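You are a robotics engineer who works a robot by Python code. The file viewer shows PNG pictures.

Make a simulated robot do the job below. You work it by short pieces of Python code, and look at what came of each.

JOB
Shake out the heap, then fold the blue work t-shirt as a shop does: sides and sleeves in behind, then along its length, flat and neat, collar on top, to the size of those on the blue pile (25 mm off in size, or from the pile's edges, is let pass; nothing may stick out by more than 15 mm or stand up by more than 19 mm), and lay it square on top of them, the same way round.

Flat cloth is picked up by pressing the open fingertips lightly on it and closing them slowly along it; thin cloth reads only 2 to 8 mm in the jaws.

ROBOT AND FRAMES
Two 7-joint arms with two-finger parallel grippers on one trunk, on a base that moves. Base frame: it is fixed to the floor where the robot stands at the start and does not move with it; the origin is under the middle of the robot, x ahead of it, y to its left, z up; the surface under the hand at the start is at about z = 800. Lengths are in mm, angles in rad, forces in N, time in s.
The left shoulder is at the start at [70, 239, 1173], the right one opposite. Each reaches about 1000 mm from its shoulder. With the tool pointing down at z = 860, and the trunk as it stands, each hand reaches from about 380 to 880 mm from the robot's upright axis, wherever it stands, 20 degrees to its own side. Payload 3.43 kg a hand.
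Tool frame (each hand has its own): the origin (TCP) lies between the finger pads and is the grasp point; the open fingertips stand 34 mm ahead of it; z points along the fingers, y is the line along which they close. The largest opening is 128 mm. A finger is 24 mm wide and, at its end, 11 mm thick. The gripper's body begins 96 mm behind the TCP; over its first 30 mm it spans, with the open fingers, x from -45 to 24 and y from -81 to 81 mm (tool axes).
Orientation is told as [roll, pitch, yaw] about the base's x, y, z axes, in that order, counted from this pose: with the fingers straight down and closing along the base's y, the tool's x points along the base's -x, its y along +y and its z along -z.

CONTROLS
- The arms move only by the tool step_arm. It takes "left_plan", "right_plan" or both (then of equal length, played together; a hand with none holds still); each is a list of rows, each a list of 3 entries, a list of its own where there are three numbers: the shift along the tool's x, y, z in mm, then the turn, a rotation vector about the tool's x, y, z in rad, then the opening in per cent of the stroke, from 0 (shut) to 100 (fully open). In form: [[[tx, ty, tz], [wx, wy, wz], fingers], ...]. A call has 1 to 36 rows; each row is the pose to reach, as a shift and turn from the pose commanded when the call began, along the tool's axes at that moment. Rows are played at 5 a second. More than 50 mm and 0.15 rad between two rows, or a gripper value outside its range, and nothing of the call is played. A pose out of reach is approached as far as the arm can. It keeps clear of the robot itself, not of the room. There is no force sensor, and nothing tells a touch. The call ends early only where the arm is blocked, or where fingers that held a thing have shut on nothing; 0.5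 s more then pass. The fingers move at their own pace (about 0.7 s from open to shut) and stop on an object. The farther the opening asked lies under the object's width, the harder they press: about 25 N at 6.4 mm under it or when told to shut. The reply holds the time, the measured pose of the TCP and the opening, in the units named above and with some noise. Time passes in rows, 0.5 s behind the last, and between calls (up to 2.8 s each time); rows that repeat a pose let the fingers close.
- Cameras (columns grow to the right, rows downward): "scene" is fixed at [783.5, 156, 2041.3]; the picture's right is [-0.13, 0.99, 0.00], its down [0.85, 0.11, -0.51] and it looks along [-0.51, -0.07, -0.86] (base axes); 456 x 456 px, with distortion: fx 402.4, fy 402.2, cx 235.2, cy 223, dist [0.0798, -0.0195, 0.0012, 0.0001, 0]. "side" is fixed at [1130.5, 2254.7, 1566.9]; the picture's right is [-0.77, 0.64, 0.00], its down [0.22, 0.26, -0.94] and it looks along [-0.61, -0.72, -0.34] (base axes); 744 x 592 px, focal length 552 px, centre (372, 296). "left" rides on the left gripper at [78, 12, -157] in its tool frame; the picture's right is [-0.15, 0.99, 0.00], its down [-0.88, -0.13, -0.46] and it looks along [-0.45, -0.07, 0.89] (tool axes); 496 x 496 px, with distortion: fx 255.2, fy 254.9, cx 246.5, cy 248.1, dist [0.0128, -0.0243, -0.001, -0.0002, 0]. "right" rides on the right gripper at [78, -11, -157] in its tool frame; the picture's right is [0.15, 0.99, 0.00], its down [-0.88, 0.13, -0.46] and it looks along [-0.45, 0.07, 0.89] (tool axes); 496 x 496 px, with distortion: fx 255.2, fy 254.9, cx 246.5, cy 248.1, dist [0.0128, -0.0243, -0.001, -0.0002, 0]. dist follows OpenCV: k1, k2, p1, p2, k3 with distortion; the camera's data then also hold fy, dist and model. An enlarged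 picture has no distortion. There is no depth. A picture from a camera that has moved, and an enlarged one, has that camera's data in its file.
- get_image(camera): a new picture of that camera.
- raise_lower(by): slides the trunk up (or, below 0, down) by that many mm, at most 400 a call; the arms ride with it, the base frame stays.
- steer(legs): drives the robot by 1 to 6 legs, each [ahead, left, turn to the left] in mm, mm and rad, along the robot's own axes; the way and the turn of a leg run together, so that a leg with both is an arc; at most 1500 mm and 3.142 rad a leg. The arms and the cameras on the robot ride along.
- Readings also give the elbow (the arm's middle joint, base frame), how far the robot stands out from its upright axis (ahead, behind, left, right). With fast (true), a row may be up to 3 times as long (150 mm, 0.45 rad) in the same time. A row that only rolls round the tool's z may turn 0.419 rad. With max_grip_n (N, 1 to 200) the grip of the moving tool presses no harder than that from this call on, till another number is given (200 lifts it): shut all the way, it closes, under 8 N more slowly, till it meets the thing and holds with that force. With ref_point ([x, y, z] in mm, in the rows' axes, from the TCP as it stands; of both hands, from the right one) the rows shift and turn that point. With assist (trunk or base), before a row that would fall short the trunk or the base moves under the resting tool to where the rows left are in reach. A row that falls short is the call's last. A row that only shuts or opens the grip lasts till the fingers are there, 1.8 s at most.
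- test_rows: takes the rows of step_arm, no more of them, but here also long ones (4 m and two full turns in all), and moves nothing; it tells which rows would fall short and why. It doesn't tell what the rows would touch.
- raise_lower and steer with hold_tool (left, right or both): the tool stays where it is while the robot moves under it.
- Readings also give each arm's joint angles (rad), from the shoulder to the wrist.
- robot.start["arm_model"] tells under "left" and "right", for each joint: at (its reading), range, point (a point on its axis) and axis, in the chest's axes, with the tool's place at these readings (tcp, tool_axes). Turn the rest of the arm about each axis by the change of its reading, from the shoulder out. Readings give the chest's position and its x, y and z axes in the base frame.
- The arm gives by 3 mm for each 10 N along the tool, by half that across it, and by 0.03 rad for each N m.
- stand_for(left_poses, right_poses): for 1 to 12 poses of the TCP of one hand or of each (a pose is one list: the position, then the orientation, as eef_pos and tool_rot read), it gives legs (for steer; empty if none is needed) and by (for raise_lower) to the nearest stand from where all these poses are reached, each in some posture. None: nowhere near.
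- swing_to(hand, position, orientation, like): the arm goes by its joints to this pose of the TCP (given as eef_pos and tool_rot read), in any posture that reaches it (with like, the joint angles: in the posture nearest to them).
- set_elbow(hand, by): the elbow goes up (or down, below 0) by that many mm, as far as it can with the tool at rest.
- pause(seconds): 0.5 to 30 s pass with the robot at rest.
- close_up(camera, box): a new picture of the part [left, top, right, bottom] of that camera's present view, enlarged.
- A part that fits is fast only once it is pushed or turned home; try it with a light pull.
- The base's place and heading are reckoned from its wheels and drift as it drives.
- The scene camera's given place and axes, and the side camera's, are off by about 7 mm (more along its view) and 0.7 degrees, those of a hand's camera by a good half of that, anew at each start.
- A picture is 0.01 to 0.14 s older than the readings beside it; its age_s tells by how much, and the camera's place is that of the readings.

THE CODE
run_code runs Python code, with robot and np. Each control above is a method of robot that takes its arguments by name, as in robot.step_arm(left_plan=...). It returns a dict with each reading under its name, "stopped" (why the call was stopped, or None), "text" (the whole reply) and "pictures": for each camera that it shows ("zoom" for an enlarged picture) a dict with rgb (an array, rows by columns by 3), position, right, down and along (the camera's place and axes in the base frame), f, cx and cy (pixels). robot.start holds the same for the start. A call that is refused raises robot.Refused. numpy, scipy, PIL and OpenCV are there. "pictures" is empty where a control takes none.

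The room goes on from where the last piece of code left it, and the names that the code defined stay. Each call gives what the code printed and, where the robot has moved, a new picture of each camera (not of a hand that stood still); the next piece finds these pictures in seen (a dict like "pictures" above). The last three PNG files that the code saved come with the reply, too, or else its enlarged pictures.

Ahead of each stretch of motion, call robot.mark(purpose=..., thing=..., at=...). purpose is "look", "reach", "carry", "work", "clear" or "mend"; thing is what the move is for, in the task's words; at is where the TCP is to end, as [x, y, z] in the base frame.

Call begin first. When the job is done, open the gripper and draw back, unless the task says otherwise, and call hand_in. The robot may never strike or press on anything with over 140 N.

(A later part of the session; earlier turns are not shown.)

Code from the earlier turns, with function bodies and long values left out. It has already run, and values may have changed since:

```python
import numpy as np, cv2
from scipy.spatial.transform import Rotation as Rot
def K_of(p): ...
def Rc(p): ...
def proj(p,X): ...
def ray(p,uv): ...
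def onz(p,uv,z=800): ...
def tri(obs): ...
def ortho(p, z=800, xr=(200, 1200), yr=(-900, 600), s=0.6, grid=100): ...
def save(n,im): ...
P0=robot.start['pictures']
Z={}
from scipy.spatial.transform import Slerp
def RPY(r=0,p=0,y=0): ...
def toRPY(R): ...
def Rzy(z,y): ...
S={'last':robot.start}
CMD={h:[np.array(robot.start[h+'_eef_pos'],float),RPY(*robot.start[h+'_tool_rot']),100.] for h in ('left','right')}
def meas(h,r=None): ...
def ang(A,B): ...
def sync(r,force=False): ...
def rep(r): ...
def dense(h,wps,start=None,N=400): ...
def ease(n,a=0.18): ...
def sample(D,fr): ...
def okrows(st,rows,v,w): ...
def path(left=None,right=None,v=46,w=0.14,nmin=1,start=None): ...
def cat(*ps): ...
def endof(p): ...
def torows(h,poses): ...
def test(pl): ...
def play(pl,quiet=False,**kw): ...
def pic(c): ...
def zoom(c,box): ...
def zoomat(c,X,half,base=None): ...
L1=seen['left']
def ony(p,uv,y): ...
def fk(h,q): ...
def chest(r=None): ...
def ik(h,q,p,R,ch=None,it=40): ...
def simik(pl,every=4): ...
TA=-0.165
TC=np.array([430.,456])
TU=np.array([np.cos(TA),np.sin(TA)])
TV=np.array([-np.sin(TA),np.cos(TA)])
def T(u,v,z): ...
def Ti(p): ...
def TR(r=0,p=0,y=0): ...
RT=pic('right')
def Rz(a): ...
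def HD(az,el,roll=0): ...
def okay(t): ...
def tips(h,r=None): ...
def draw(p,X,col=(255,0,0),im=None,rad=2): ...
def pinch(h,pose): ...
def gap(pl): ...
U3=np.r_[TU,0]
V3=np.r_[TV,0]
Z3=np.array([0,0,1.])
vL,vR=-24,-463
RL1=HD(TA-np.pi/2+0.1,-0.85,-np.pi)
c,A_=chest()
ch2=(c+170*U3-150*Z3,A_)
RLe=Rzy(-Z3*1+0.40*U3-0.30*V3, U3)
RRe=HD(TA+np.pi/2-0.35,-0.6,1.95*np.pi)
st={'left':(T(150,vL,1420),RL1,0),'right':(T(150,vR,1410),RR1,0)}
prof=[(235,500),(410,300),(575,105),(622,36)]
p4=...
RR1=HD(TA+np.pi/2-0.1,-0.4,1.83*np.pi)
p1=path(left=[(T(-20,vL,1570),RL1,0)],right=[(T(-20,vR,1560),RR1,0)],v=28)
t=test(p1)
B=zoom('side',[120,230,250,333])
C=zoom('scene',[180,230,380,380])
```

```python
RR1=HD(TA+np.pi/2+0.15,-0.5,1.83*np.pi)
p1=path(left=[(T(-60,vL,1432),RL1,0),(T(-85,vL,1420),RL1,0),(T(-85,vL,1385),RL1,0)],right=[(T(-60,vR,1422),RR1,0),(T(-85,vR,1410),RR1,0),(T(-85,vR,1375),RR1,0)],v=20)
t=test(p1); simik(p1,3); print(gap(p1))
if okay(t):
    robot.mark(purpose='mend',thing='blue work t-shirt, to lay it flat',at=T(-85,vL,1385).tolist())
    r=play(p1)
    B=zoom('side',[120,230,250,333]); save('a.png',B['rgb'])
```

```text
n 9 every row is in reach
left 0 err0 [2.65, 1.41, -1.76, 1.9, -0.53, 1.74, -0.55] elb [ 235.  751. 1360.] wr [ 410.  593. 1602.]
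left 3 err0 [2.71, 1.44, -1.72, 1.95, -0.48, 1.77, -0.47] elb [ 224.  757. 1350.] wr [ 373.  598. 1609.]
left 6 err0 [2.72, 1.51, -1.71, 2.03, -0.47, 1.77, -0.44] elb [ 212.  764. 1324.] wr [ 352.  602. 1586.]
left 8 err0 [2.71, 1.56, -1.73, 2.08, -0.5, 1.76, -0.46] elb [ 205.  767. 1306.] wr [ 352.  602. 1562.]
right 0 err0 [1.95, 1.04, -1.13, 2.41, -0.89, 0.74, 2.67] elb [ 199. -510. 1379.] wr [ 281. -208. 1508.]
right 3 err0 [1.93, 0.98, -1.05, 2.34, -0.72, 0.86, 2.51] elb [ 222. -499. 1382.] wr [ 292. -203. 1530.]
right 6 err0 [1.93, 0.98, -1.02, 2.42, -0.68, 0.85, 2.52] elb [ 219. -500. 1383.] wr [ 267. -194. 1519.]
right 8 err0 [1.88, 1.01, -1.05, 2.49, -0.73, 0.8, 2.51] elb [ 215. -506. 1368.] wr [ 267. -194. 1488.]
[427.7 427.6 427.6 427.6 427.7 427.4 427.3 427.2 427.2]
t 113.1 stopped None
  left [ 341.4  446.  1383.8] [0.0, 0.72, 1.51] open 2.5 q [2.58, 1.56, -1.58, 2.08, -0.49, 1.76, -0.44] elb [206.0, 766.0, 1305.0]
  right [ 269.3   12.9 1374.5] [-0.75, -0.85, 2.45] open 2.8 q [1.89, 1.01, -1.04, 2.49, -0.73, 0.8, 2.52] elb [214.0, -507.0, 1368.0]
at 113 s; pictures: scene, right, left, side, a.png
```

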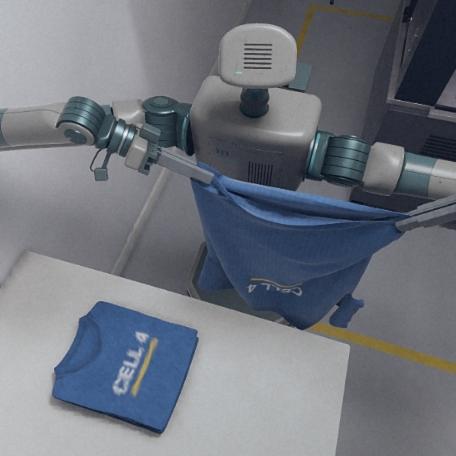

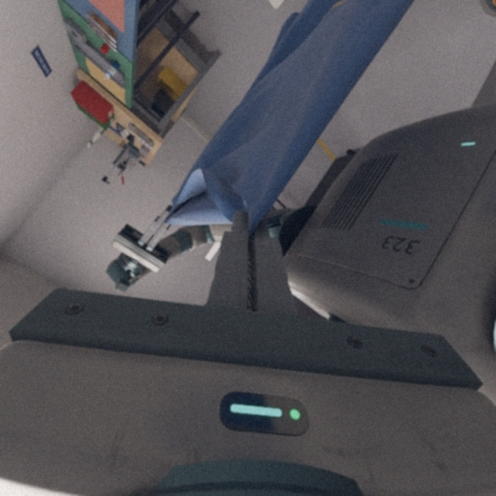

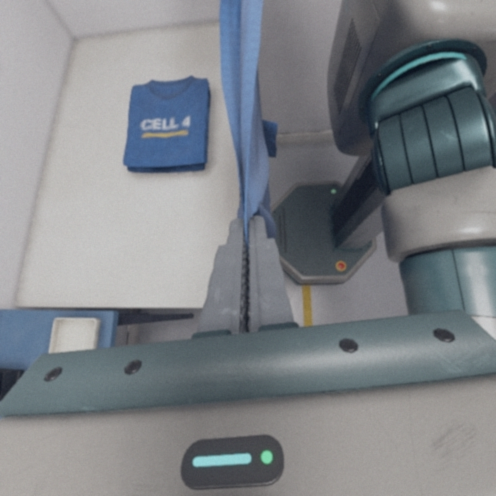

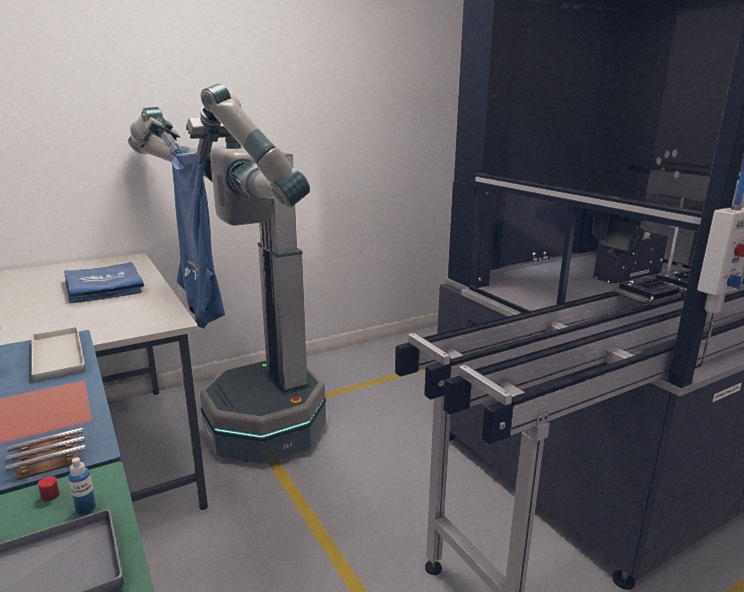

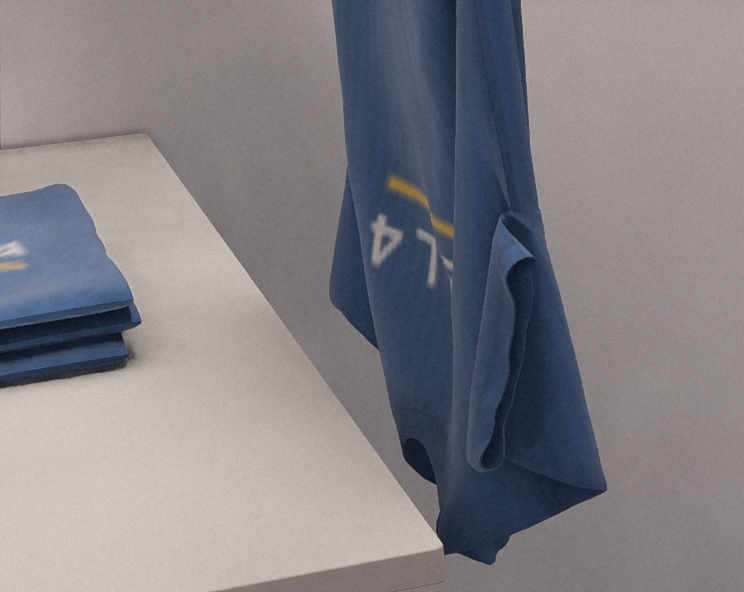

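```python
robot.mark(purpose='carry',thing='blue work t-shirt, to lay it flat',at=T(600,vL,860).tolist())
r=robot.steer(legs=[[180,0,0]]); sync(r,True); rep(r); print(Ti(r['chest position']))
RLe=Rzy(-Z3*1+0.40*U3-0.35*V3, -U3)
RRe=HD(TA+np.pi/2-0.25,-0.6,2.2*np.pi)
def mix(A,B,f): return Slerp([0,1],Rot.from_matrix([A,B]))(np.clip(f,0,1)).as_matrix()
RLa,RRa=CMD['left'][1],CMD['right'][1]
prof=[(235,490),(410,295),(520,165)]
p4=path(left=[(T(u,vL-2,800+h+4),mix(RLa,RLe,(u-95)/480),0) for u,h in prof],
        right=[(T(u+6,vR+2,800+h-4),mix(RRa,RRe,(u-95)/480),0) for u,h in prof],v=32)
print(gap(p4)); t=test(p4); simik(p4,8)
if okay(t) and gap(p4).max()<436: r=play(p4)
```

```text
t 115.7 stopped None
  left [ 518.3  415.8 1384.2] [0.0, 0.72, 1.5] open 2.5 q [2.58, 1.56, -1.58, 2.09, -0.49, 1.76, -0.44] elb [385.0, 736.0, 1305.0]
  right [ 445.2  -17.2 1374.3] [-0.75, -0.85, 2.44] open 2.8 q [1.89, 1.01, -1.04, 2.49, -0.73, 0.8, 2.52] elb [389.0, -537.0, 1368.0]
[-178.7 -397.9 1272.8]
[427.1 426.7 426.2 425.7 425.3 425.1 425.  425.1 425.2 425.5 425.8 426.1 426.5 426.9 427.2 427.4 427.7 428.  428.2 428.5 428.6 428.7]
n 22 every row is in reach
left 0 err0 [2.56, 1.55, -1.6, 2.08, -0.53, 1.75, -0.47] elb [ 386.  736. 1307.] wr [ 537.  567. 1558.]
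left 8 err0 [2.26, 1.41, -1.85, 2.01, -0.96, 1.4, -0.83] elb [ 442.  717. 1329.] wr [ 687.  513. 1442.]
left 16 err0 [1.89, 1.15, -2.03, 1.76, -1.22, 0.93, -1.04] elb [ 547.  660. 1323.] wr [ 816.  463. 1265.]
left 21 err0 [1.7, 0.97, -2.05, 1.51, -1.24, 0.75, -1.14] elb [ 609.  608. 1292.] wr [ 878.  439. 1177.]
right 0 err0 [1.86, 1.01, -1.07, 2.48, -0.75, 0.8, 2.51] elb [ 390. -536. 1362.] wr [ 450. -226. 1482.]
right 8 err0 [1.62, 0.97, -1.39, 2.22, -1.01, 0.71, 2.6] elb [ 421. -530. 1293.] wr [ 603. -251. 1352.]
right 16 err0 [1.36, 0.8, -1.54, 1.77, -1.04, 0.6, 2.61] elb [ 479. -486. 1208.] wr [ 733. -265. 1172.]
right 21 err0 [1.25, 0.64, -1.54, 1.42, -0.95, 0.64, 2.56] elb [ 515. -439. 1160.] wr [ 800. -270. 1088.]
t 121.8 stopped None
  left [940.9 344.4 968.3] [-0.32, 0.39, 1.4] open 2.5 q [1.71, 0.99, -2.05, 1.53, -1.24, 0.75, -1.14] elb [607.0, 611.0, 1294.0]
  right [874.6 -84.7 961. ] [0.64, -0.84, 0.41] open 2.8 q [1.25, 0.65, -1.53, 1.45, -0.97, 0.63, 2.58] elb [515.0, -443.0, 1160.0]
at 122 s; pictures: scene, right, left, side
```

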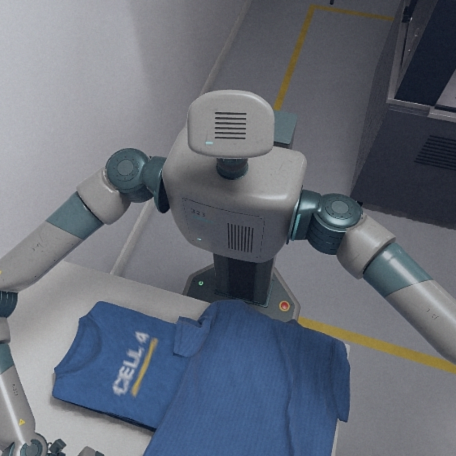

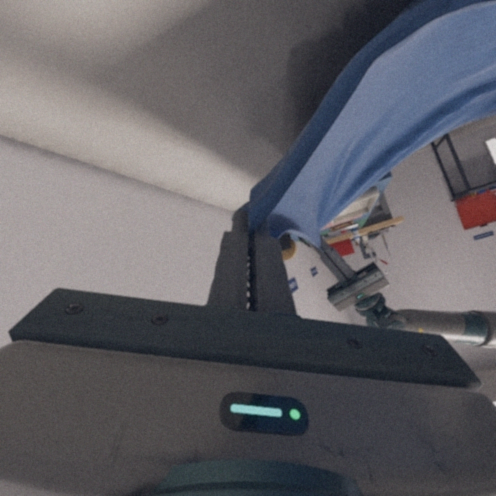

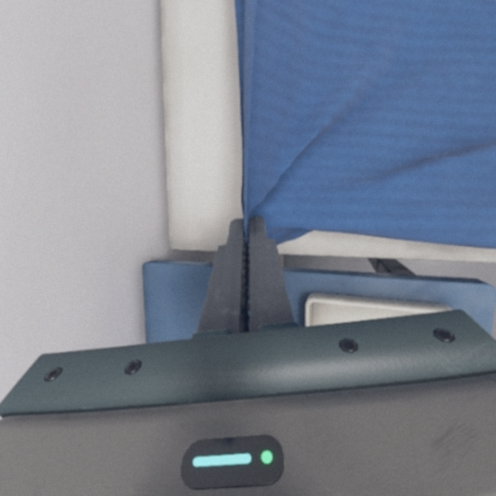

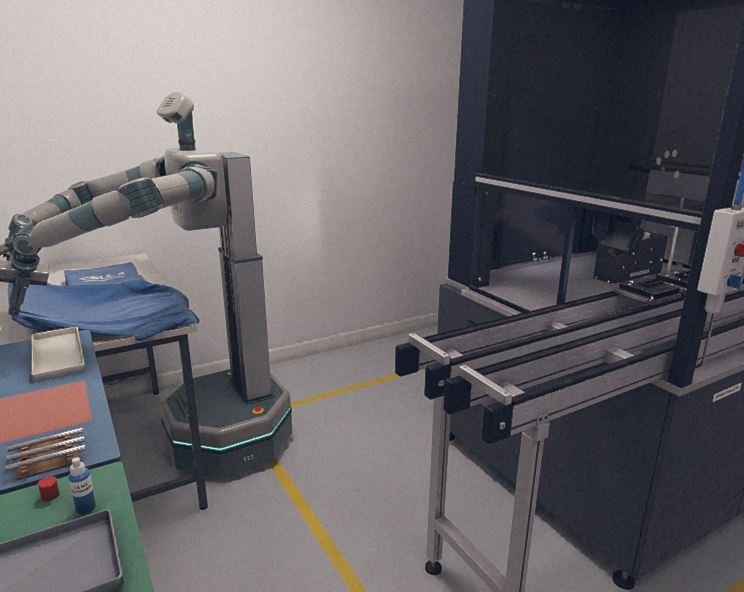

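```python
def orthoT(p,z=803,ur=(-100,760),vr=(-850,200),s=0.9,grid=50,im_only=False):
    us=np.arange(ur[0],ur[1],1/s); vs=np.arange(vr[0],vr[1],1/s)
    UU,VV=np.meshgrid(us,vs,indexing='ij')
    XY=TC+UU.ravel()[:,None]*TU+VV.ravel()[:,None]*TV
    X=np.c_[XY,np.full(UU.size,z)]
    uv=proj(p,X); c=(X-p['position'])@Rc(p).T; uv[(c[:,0]**2+c[:,1]**2)>2.3*c[:,2]**2]=-1e4
    uv=uv.reshape(len(us),len(vs),2).astype(np.float32)
    im=cv2.remap(np.ascontiguousarray(p['rgb']),uv[...,0],uv[...,1],cv2.INTER_CUBIC)
    return gridT(im,ur,vr,s,grid)
def gridT(im,ur,vr,s,grid):
    if grid:
        ov=im.copy(); U=range(int(np.ceil(ur[0]/grid)*grid),int(ur[1]),grid); V=range(int(np.ceil(vr[0]/grid)*grid),int(vr[1]),grid)
        for x in U: r_=int(round((x-ur[0])*s)); cv2.line(ov,(0,r_),(im.shape[1],r_),(255,255,0),1)
        for y in V: c=int(round((y-vr[0])*s)); cv2.line(ov,(c,0),(c,im.shape[0]),(255,255,0),1)
        im=cv2.addWeighted(im,0.8,ov,0.2,0)
        for x in U: r_=int(round((x-ur[0])*s)); cv2.putText(im,str(x),(0,r_-2),0,0.38,(255,0,0),1)
        for y in V: c=int(round((y-vr[0])*s)); cv2.putText(im,str(y),(c+2,11),0,0.38,(255,0,0),1)
    return im
C=zoom('scene',[140,260,370,456]); B=zoom('side',[0,230,220,380])
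save('a.png',orthoT(C,ur=(-100,450),vr=(-650,100),s=1.4)); save('b.png',B['rgb'])
print(Ti(onz(seen['left'],[(170,250),(161,20),(300,256),(450,265)],800)))
```

```text
[[ 713.3    1.2  800. ]
 [ 709.  -330.9  800. ]
 [ 511.3    4.5  800. ]
 [ 350.1    9.6  800. ]]
at 122 s; pictures: a.png, b.png
```

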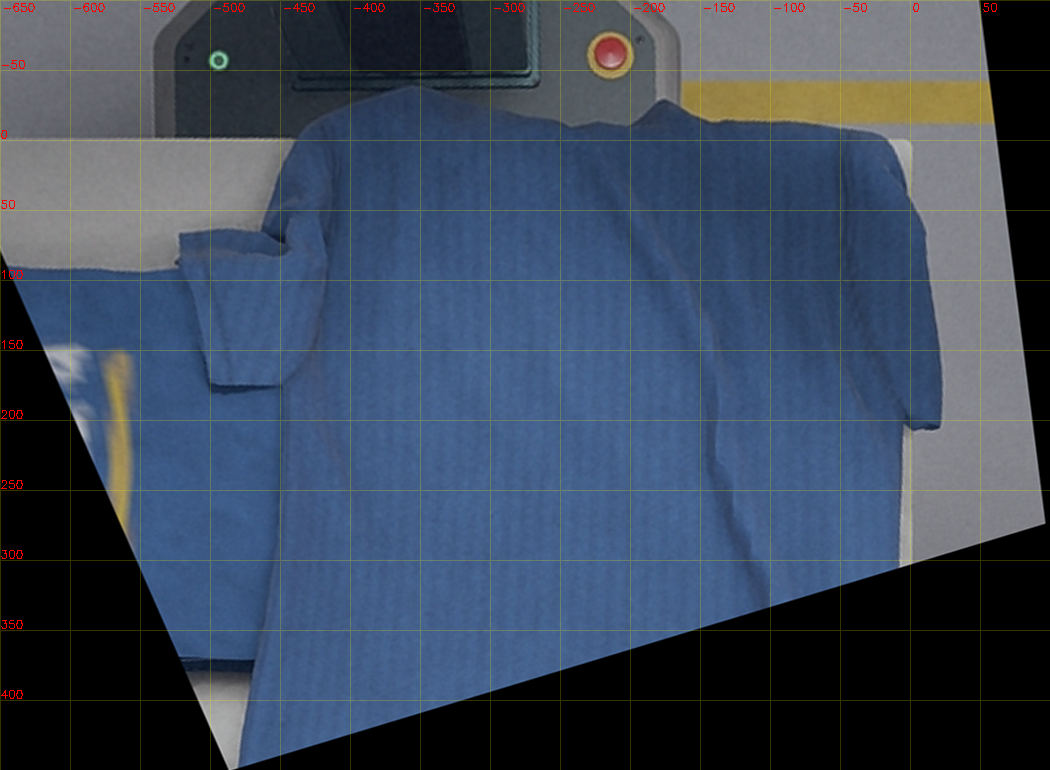

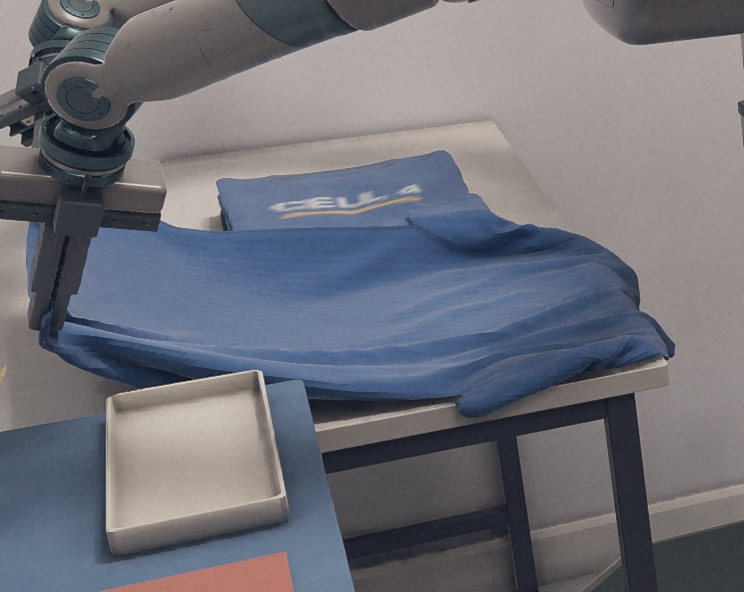

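```python
pa=path(left=[(T(590,vL-3,885),RLe,0),(T(622,vL-3,846),RLe,0)],right=[(T(598,vR+2,878),RRe,0),(T(634,vR+2,843),RRe,0)],v=25)
e=endof(pa)
pb={h:[(e[h][0],e[h][1],20)] for h in e}
pc=path(left=[(e['left'][0]-70*RLe[:,2]+8*U3,RLe,22),(T(420,-130,1200),TR(0,0,0.5),45)],
        right=[(e['right'][0]-70*RRe[:,2],RRe,22),(T(330,-470,1200),TR(0,0,np.pi*0.9),45)],start=endof(pb),v=42)
pl=cat(pa,pb,pc); print(gap(pa)); t=test(pl); simik(pl,6)
if okay(t):
    r=play(cat(pa,pb))
    robot.mark(purpose='clear',thing='hem of the blue work t-shirt',at=T(420,-130,1200).tolist())
    k=6
    r=play({h:pc[h][:k] for h in pc})
```

```text
[428.6 428.5 428.5 428.5 428.5 428.5 428.6 428.7]
n 29 every row is in reach
left 0 err0 [1.68, 0.96, -2.05, 1.49, -1.24, 0.73, -1.15] elb [ 617.  603. 1288.] wr [ 885.  437. 1167.]
left 6 err0 [1.42, 0.71, -1.94, 1.01, -1.09, 0.69, -1.43] elb [ 672.  516. 1208.] wr [ 961.  414. 1065.]
left 12 err0 [1.53, 0.79, -1.96, 1.11, -1.12, 0.77, -1.41] elb [ 660.  545. 1247.] wr [ 956.  436. 1126.]
left 18 err0 [1.8, 0.84, -1.99, 1.32, -1.2, 1.12, -1.62] elb [ 644.  564. 1328.] wr [ 937.  407. 1268.]
left 24 err0 [2.03, 0.82, -1.98, 1.58, -1.22, 1.42, -1.75] elb [ 628.  558. 1400.] wr [ 874.  326. 1388.]
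left 28 err0 [2.12, 0.75, -1.95, 1.71, -1.18, 1.53, -1.76] elb [ 628.  535. 1438.] wr [ 823.  259. 1436.]
right 0 err0 [1.23, 0.63, -1.52, 1.39, -0.96, 0.64, 2.57] elb [ 521. -434. 1153.] wr [ 807. -270. 1078.]
right 6 err0 [1.12, 0.31, -1.4, 0.68, -0.82, 0.88, 2.28] elb [ 575. -317. 1098.] wr [ 891. -280.  985.]
right 12 err0 [1.21, 0.49, -1.44, 0.92, -0.87, 0.99, 2.27] elb [ 553. -388. 1140.] wr [ 877. -334. 1059.]
right 18 err0 [1.5, 0.61, -1.53, 1.32, -1.07, 1.31, 2.04] elb [ 547. -430. 1247.] wr [ 850. -281. 1239.]
right 24 err0 [1.76, 0.56, -1.54, 1.73, -1.21, 1.56, 1.85] elb [ 551. -415. 1346.] wr [ 755. -148. 1386.]
right 28 err0 [1.89, 0.46, -1.52, 1.92, -1.24, 1.65, 1.79] elb [ 563. -378. 1398.] wr [ 678.  -62. 1436.]
t 125.5 stopped None
  left [1041.1  327.3  844.7] [-0.36, 0.34, 1.41] open 25.7 q [1.38, 0.69, -1.89, 0.95, -1.1, 0.71, -1.47] elb [672.1, 507.0, 1197.0]
  right [ 980.5 -102.8  843.1] [0.72, -0.73, 0.24] open 25.7 q [1.13, 0.26, -1.39, 0.57, -0.8, 0.93, 2.22] elb [581.0, -298.0, 1097.0]
t 128.5 stopped None
  left [1010.2  350.1  959. ] [-0.33, 0.26, 1.24] open 32.5 q [1.61, 0.83, -1.95, 1.19, -1.18, 0.9, -1.47] elb [652.0, 556.0, 1276.0]
  right [ 903.3 -154.2  959.1] [0.38, -0.76, 0.88] open 34.7 q [1.31, 0.55, -1.48, 1.07, -0.93, 1.09, 2.19] elb [547.0, -411.0, 1178.0]
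at 128 s; pictures: scene, right, left, side
```

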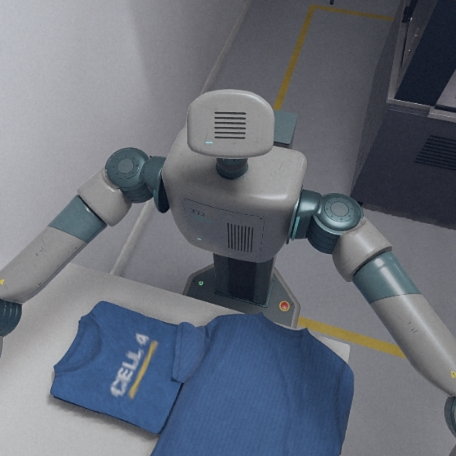

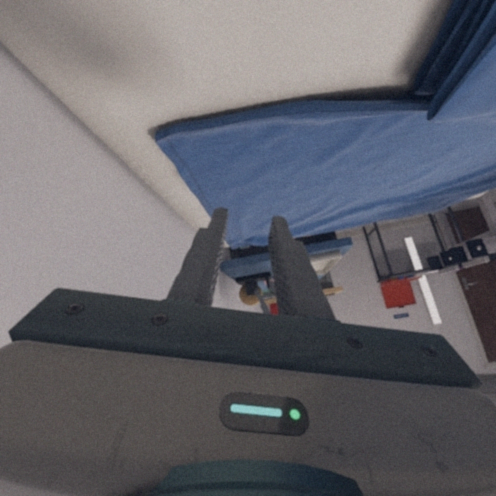

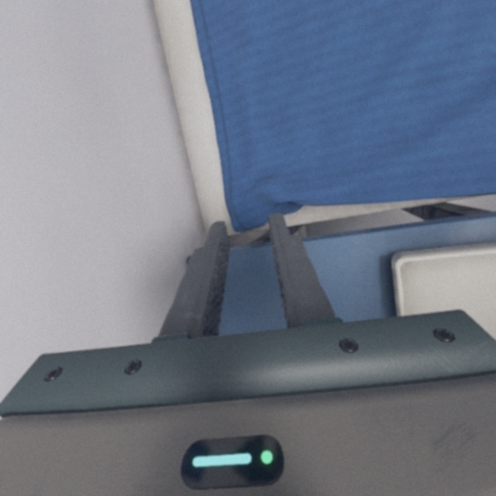

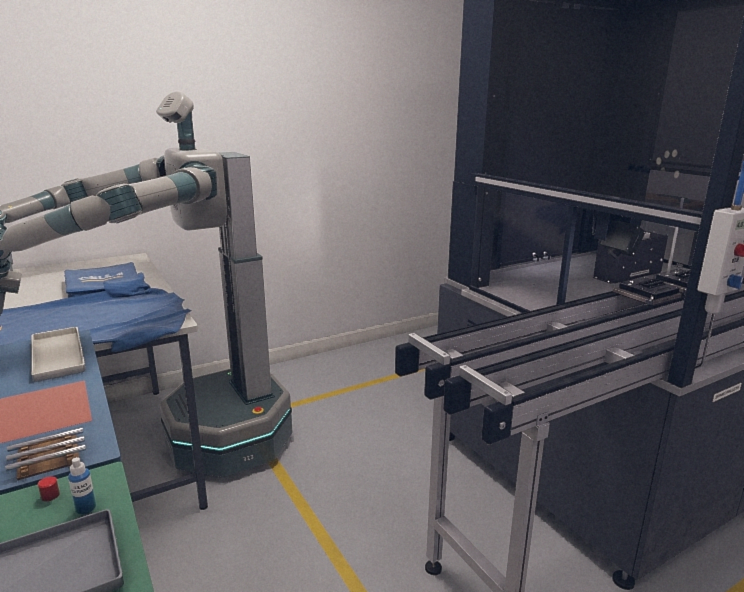

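```python
pc=path(left=[(T(380,-130,1200),TR(0,0,0.15),45)],right=[(T(300,-450,1200),TR(0,0,np.pi*0.95),45)],v=44)
t=test(pc)
if okay(t):
    robot.mark(purpose='reach',thing='shoulders and sleeves of the blue work t-shirt',at=T(380,-130,1200).tolist())
    r=play(pc)
    LF=pic('left'); RF=pic('right'); C=zoom('scene',[140,260,370,456]); B=zoom('side',[0,230,220,380])
    save('a.png',np.hstack([orthoT(LF,vr=(-700,150),s=0.85),orthoT(RF,vr=(-700,150),s=0.85)])); save('b.png',orthoT(C,ur=(-100,450),vr=(-650,100),s=1.4)); save('c.png',B['rgb'])
```

```text
n 16 every row is in reach
t 132.7 stopped None
  left [ 785.3  265.1 1199.8] [0.0, 0.0, -0.01] open 58.6 q [2.13, 0.81, -1.91, 1.86, -1.19, 1.55, -2.01] elb [612.0, 558.0, 1433.0]
  right [ 653.2  -36.9 1199.9] [0.0, 0.0, 2.82] open 56.7 q [1.89, 0.43, -1.49, 1.99, -1.22, 1.64, 1.74] elb [569.0, -364.0, 1403.0]
at 133 s; pictures: scene, right, left, side, a.png, b.png, c.png
```

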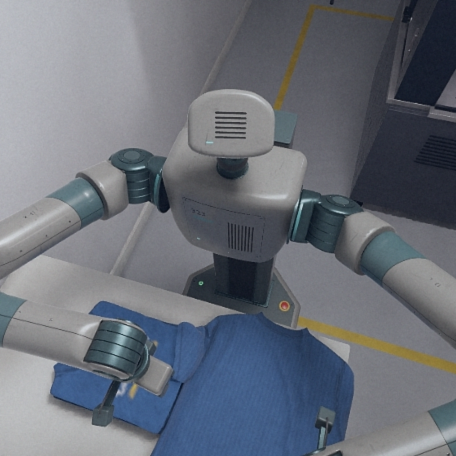

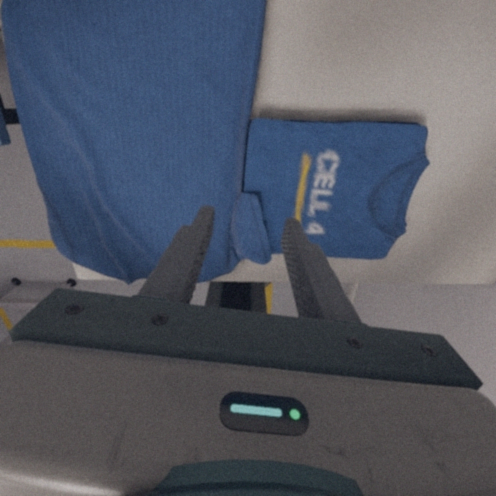

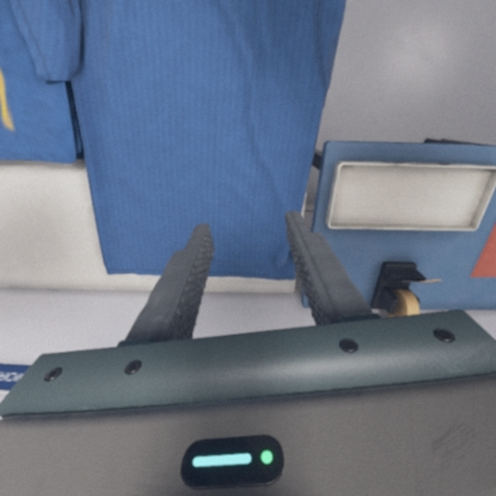

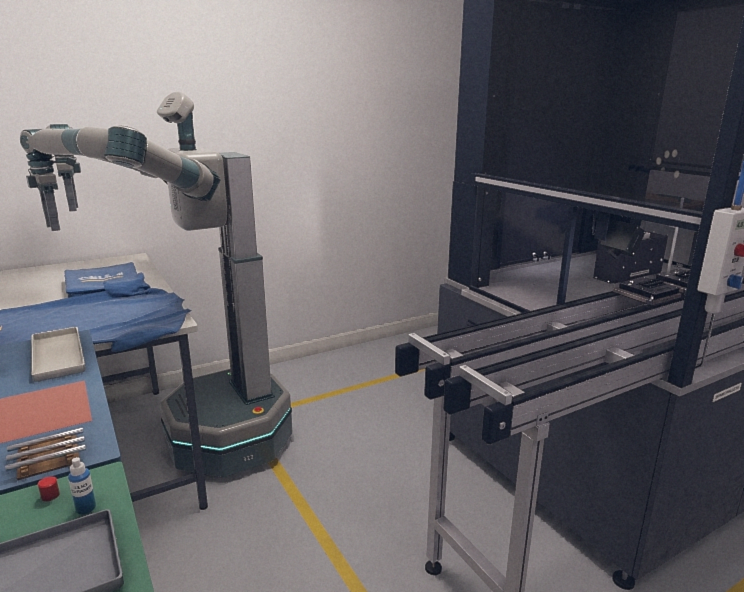

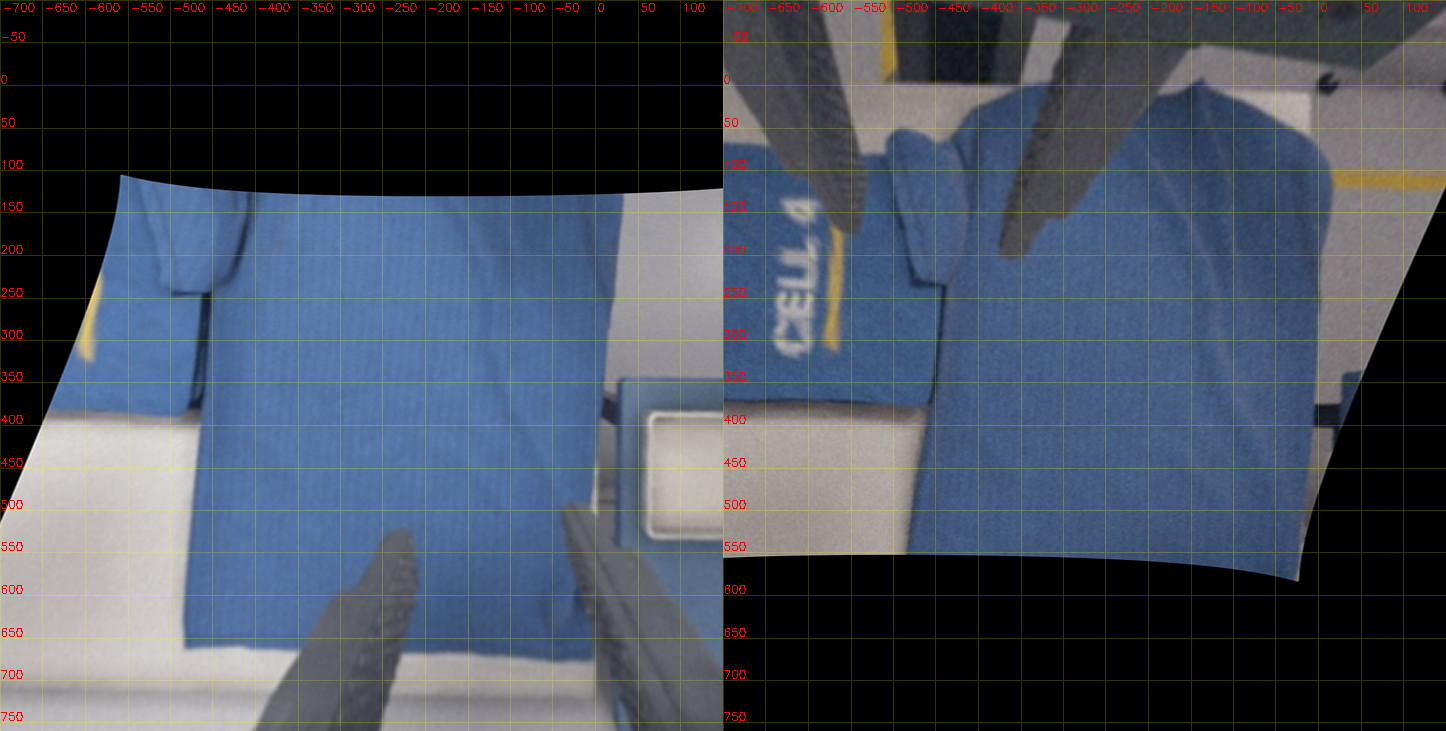

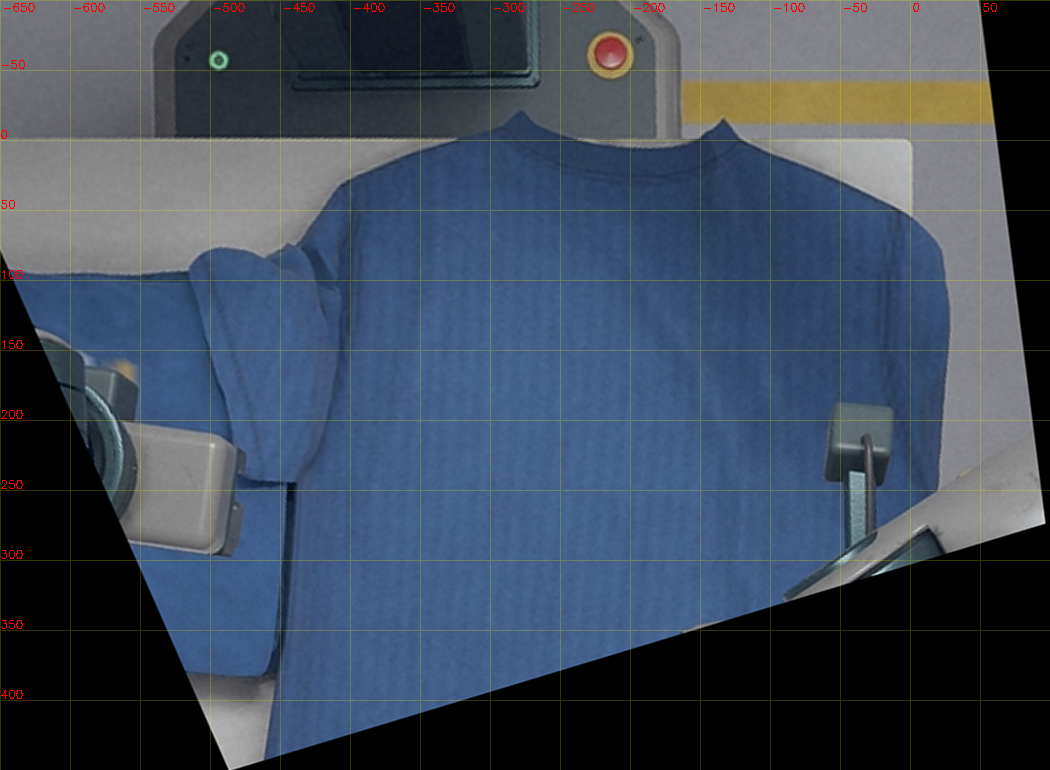

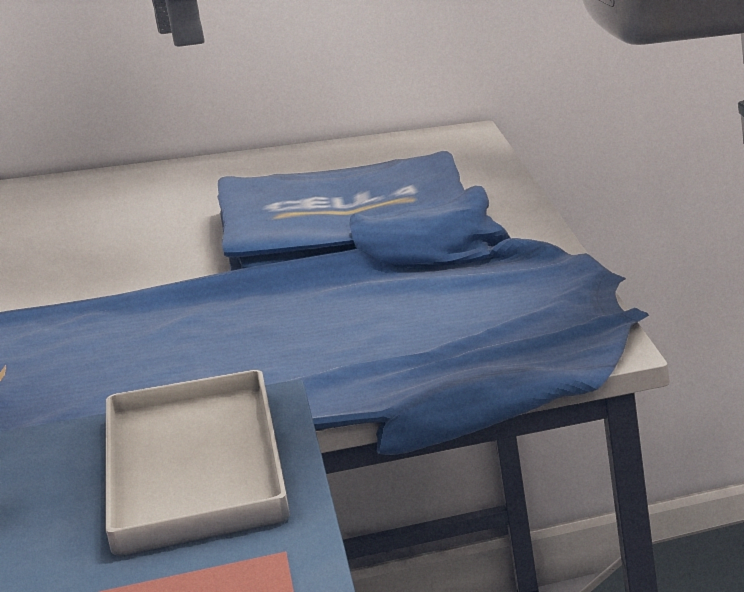

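```python
Z['r2_pile']=zoom('right',[230,100,440,310]); Z['r2_corner']=zoom('right',[20,200,160,340]); Z['r2_tips']=zoom('right',[180,180,320,320])
Z['l2_tray']=zoom('left',[290,120,496,326]); Z['l2_tips']=zoom('left',[180,190,320,330]); Z['l2_pile']=zoom('left',[0,0,180,180])
save('a.png',np.hstack([Z['r2_pile']['rgb'],Z['r2_corner']['rgb'],draw(Z['r2_tips'],tips('right'))]))
save('b.png',np.hstack([Z['l2_tray']['rgb'],draw(Z['l2_tips'],tips('left')),Z['l2_pile']['rgb']]))
def crop(p,box,k):
    x0,y0,x1,y1=box; q=dict(p); q['rgb']=cv2.resize(np.ascontiguousarray(p['rgb'][y0:y1,x0:x1]),None,fx=k,fy=k,interpolation=cv2.INTER_CUBIC)
    q['f']=p['f']*k; q['fy']=p.get('fy',p['f'])*k; q['cx']=(p['cx']-x0+0.5)*k-0.5; q['cy']=(p['cy']-y0+0.5)*k-0.5; return q
Z['L1_pile']=crop(L1,[0,120,220,340],2.25); Z['l0_pile']=crop(P0['left'],[0,150,165,315],3); Z['l0_corner']=crop(P0['left'],[300,100,400,340],2.0625)
save('c.png',np.hstack([Z['L1_pile']['rgb'],Z['l0_pile']['rgb'],Z['l0_corner']['rgb']]))
RS2=S['last']
```

```text
at 133 s; pictures: a.png, b.png, c.png
```

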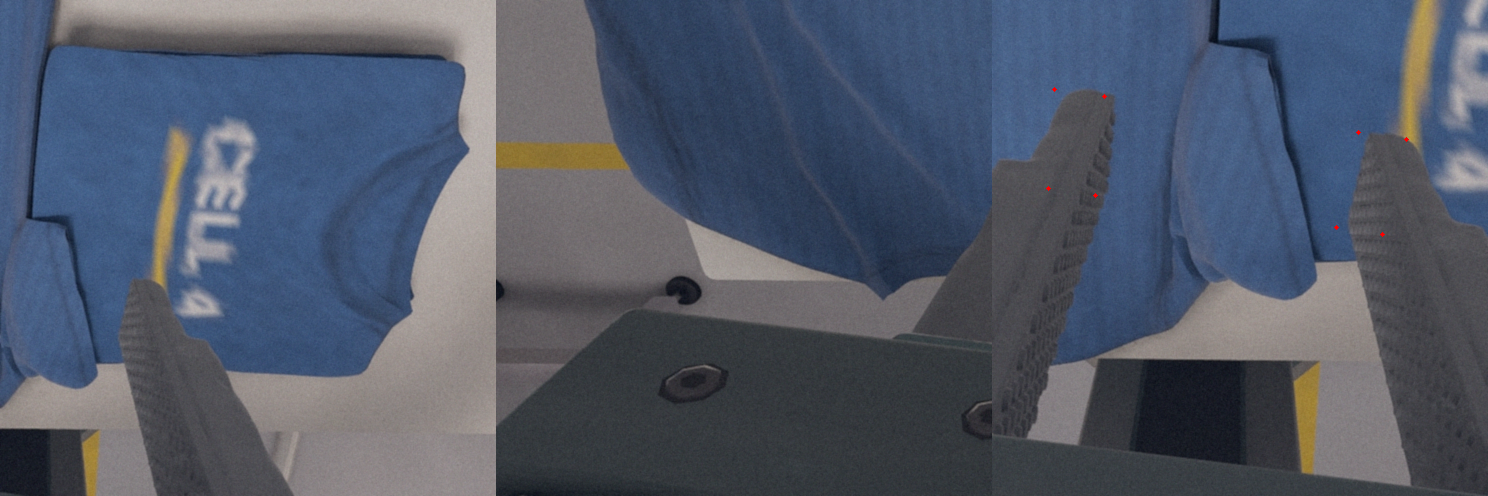

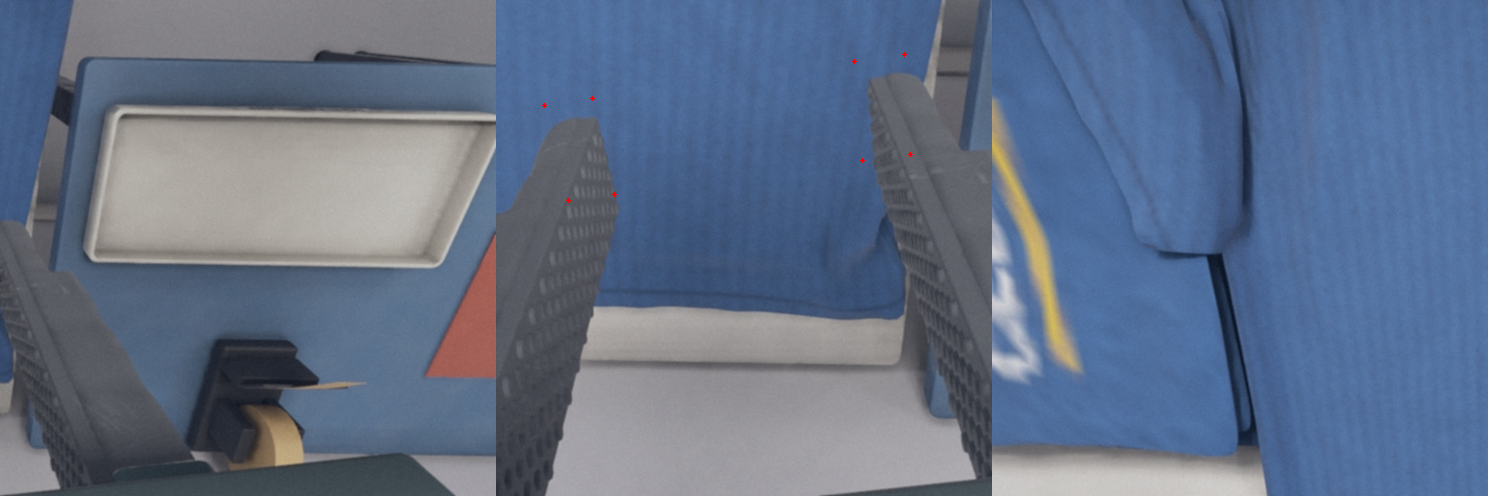

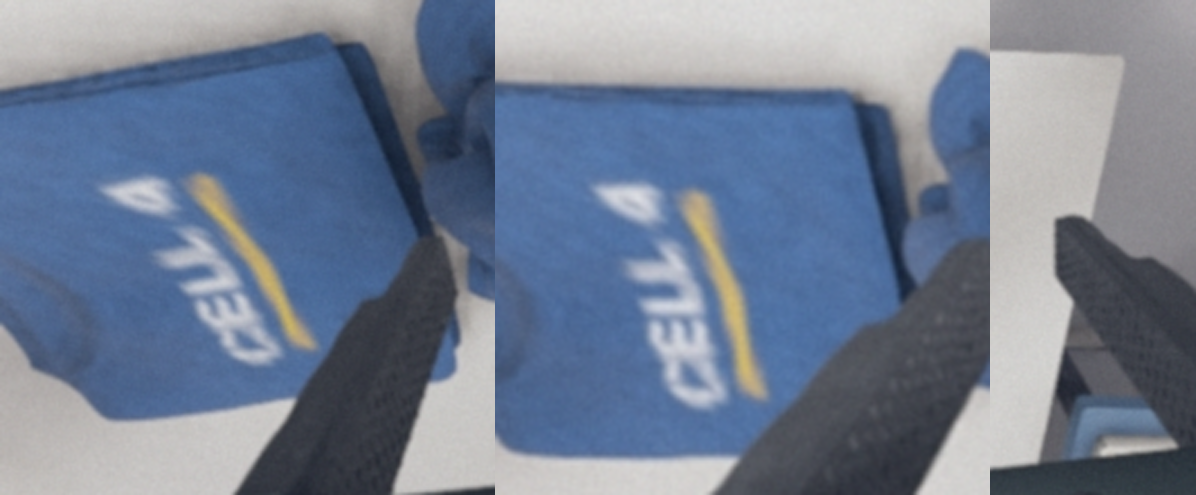

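```python
from scipy.optimize import least_squares
IM={'sc':(Z['sc_pile'],'scene',None),'sc0':(P0['scene'],'scene',None),'sd':(Z['sd'],'side',None),'sd0':(P0['side'],'side',None),
'r':(Z['r_pile'],'right',0),'r2':(Z['r2_pile'],'right',2),'r2c':(Z['r2_corner'],'right',2),'RT':(RT,'right',1),
'L1':(Z['L1_pile'],'left',0),'l0':(Z['l0_pile'],'left',0),'l0c':(Z['l0_corner'],'left',0),'l2':(Z['l2_pile'],'left',2),'l2t':(Z['l2_tips'],'left',2),'l2y':(Z['l2_tray'],'left',2)}
OB={'PN1':{'sc':(97,86),'r':(22,113),'r2':(412,311)},'PN2':{'sc':(28,224),'r2':(469,150),'L1':(33,366)},
'Pfc':{'sc':(25,296),'r2':(463,65),'L1':(106,416),'sd':(87,184)},'Pnc':{'sc':(150,35),'r':(78,43),'r2':(366,375)},
'Pfb':{'sc':(340,398),'r':(336,450),'r2':(50,46),'l2':(246,456),'sd':(118,316)},'Pnb':{'sc':(432,122),'r':(478,187),'L1':(328,35),'l0':(353,91)},
'Y1':{'sc':(310,144),'r':(320,215),'L1':(202,175),'l0':(198,192)},'Y2':{'sc':(251,302),'r':(262,378),'r2':(181,127),'L1':(305,348),'l0':(259,398),'l2':(75,371)},
'A4':{'sc':(257,125),'r':(249,187),'r2':(221,316),'L1':(101,191),'l0':(98,187)},
'TNL':{'sc0':(349.5,345),'l0c':(134,57),'r2c':(208,279),'sd0':(197.5,322.5)},'TFL':{'l2t':(405,365),'RT':(297,199)},
'BT':{'l2y':(82,58),'l0c':(84,398),'sd0':(88,331)}}
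cams=['scene','side','left','right']
def corr(p,c6,b3=None):
    q=dict(p); M=Rc(p).T; pos=p['position']+M@c6[:3]; M=M@Rot.from_rotvec(c6[3:]).as_matrix()
    if b3 is not None:
        piv=np.array([190,88,0.]); Rb=Rz(b3[2]); pos=Rb@(pos-piv)+piv+[b3[0],b3[1],0]; M=Rb@M
    q['position']=pos; q['right'],q['down'],q['along']=M.T; return q
names=list(OB); X0=np.array([tri([(IM[k][0],uv) for k,uv in OB[n].items()])[0] for n in names])
tipobs=[('left',Z['l2_tips'],[(102,119),(373,80)]),('right',Z['r2_tips'],[(124,96),(377,134)])]
def unpack(x): return {c:x[6*i:6*i+6] for i,c in enumerate(cams)},{0:None,None:None,1:x[24:27],2:x[27:30]},x[30:32],x[32:].reshape(-1,3)
def res(x,verbose=False):
    C6,B3,ft,X=unpack(x); out=[]
    for n,Xn in zip(names,X):
        for k,uv in OB[n].items():
            p,c,b=IM[k]; e=proj(corr(p,C6[c],B3[b]),Xn)[0]-uv; d=np.linalg.norm(Xn-p['position']); sig=max(1.3*p['f']/d,0.6)
            out+=list(e/sig)
            if verbose and np.linalg.norm(e/sig)>2: print(n,k,e)
    for h,p,uvs in tipobs:
        pp,R=meas(h,RS2); o=RS2[h+'_opening']/2+ft[0]
        e=proj(corr(p,C6[h]),[pp+R@np.array([12,s*o,34+ft[1]]) for s in (-1,1)])-np.array(uvs); out+=list(e.ravel()/3)
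    for c in cams:
        s=(6,0.009) if c in('scene','side') else (3.5,0.005); out+=list(C6[c][:3]/s[0])+list(C6[c][3:]/s[1])
    for b in (1,2): out+=list(B3[b]/[4,4,0.005])
    out+=list(ft/1.0); out+=[(X[names.index('TNL')][2]-800)/5,(X[names.index('TFL')][2]-X[names.index('TNL')][2])/0.3]
    return np.array(out)
sol=least_squares(res,np.r_[np.zeros(32),X0.ravel()],loss='soft_l1',x_scale='jac'); res(sol.x,True)
C6,B3,ft,XB=unpack(sol.x)
np.set_printoptions(precision=4); print(C6,B3,ft); np.set_printoptions(precision=1)
for n,x in zip(names,XB): print(n,Ti(x))
PB=dict(zip(names,XB))
```

```text
PN1 r2 [ 4.1 -1.3]
PN2 r2 [-0.4 -4.2]
PN2 L1 [-2.6 -0. ]
Pnc r2 [ 3.3 -0.1]
Pfb sc [-5.9  1.1]
Pfb r2 [-1.5 12. ]
Pfb l2 [  1.  -10.3]
Pnb sc [ 1.6 -5.3]
Pnb r [-1.2 -4.9]
Y1 L1 [-4.   0.1]
Y2 r [-8.4  0.3]
Y2 r2 [-0.7  7.4]
Y2 l2 [ 0.4 -2.7]
A4 r2 [4.4 1.2]
TNL sc0 [-0.1 -1.6]
TNL r2c [-2.1 -2.8]
BT l2y [-7.4  1.2]
BT l0c [3.6 0. ]
BT sd0 [ 3. -0.]
{'scene': array([-2.7702, -2.4713, -5.2271,  0.0008,  0.0091,  0.0158]), 'side': array([-0.0241, -0.2911,  1.7897, -0.0028,  0.0037,  0.0037]), 'left': array([-1.9075, -4.5629,  0.482 , -0.    , -0.0022,  0.0027]), 'right': array([-1.9054, -0.1076, -4.1087, -0.0006, -0.0022, -0.0106])} {0: None, None: None, 1: array([2.5149, 1.3826, 0.0011]), 2: array([-2.7115,  3.1727,  0.0048])} [0.7173 0.3385]
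PN1 [ 157.4 -796.4  840.2]
PN2 [ 304.2 -798.9  836.9]
Pfc [ 365.6 -765.7  848.8]
Pnc [  96.9 -759.3  858.2]
Pfb [ 368.  -448.1  845.8]
Pnb [  93.2 -443.8  842.5]
Y1 [ 156.3 -553.7  848.4]
Y2 [ 313.5 -554.9  851.7]
A4 [ 153.3 -614.8  852. ]
TNL [ -2.6   4.4 801.8]
TFL [711.6   4.3 801.8]
BT [333.9  11.9 848.7]
at 133 s; pictures: none, as the robot has not moved
```

```python
N=zoom('scene',[45,290,205,450])
save('a.png',np.hstack([Z['sc_pile']['rgb'],N['rgb'],cv2.absdiff(Z['sc_pile']['rgb'],N['rgb'])*3]))
def cal(p,c):
    # corrected camera, in the frame of the robot's present odometry
    q=corr(p,C6[c])
    if c in('scene','side'):
        b=B3[2]; piv=np.array([190,88,0.]); Rb=Rz(-b[2]); q['position']=Rb@(q['position']-piv-[b[0],b[1],0])+piv
        for k in('right','down','along'): q[k]=Rb@q[k]
    return q
LFz=zoom('left',[20,0,360,340]); RFz=zoom('right',[0,0,310,310]); Cz=zoom('scene',[150,280,360,456])
save('b.png',np.hstack([orthoT(cal(LFz,'left'),z=806,ur=(-50,730),vr=(-600,100),s=1.05),orthoT(cal(RFz,'right'),z=806,ur=(-50,730),vr=(-600,100),s=1.05)]))
im=orthoT(cal(Cz,'scene'),z=806,ur=(-60,400),vr=(-600,100),s=1.6,grid=0)
im=np.clip((im.astype(float)-25)*1.9,0,255).astype(np.uint8)
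save('c.png',gridT(im,(-60,400),(-600,100),1.6,50))
```

```text
at 133 s; pictures: a.png, b.png, c.png
```

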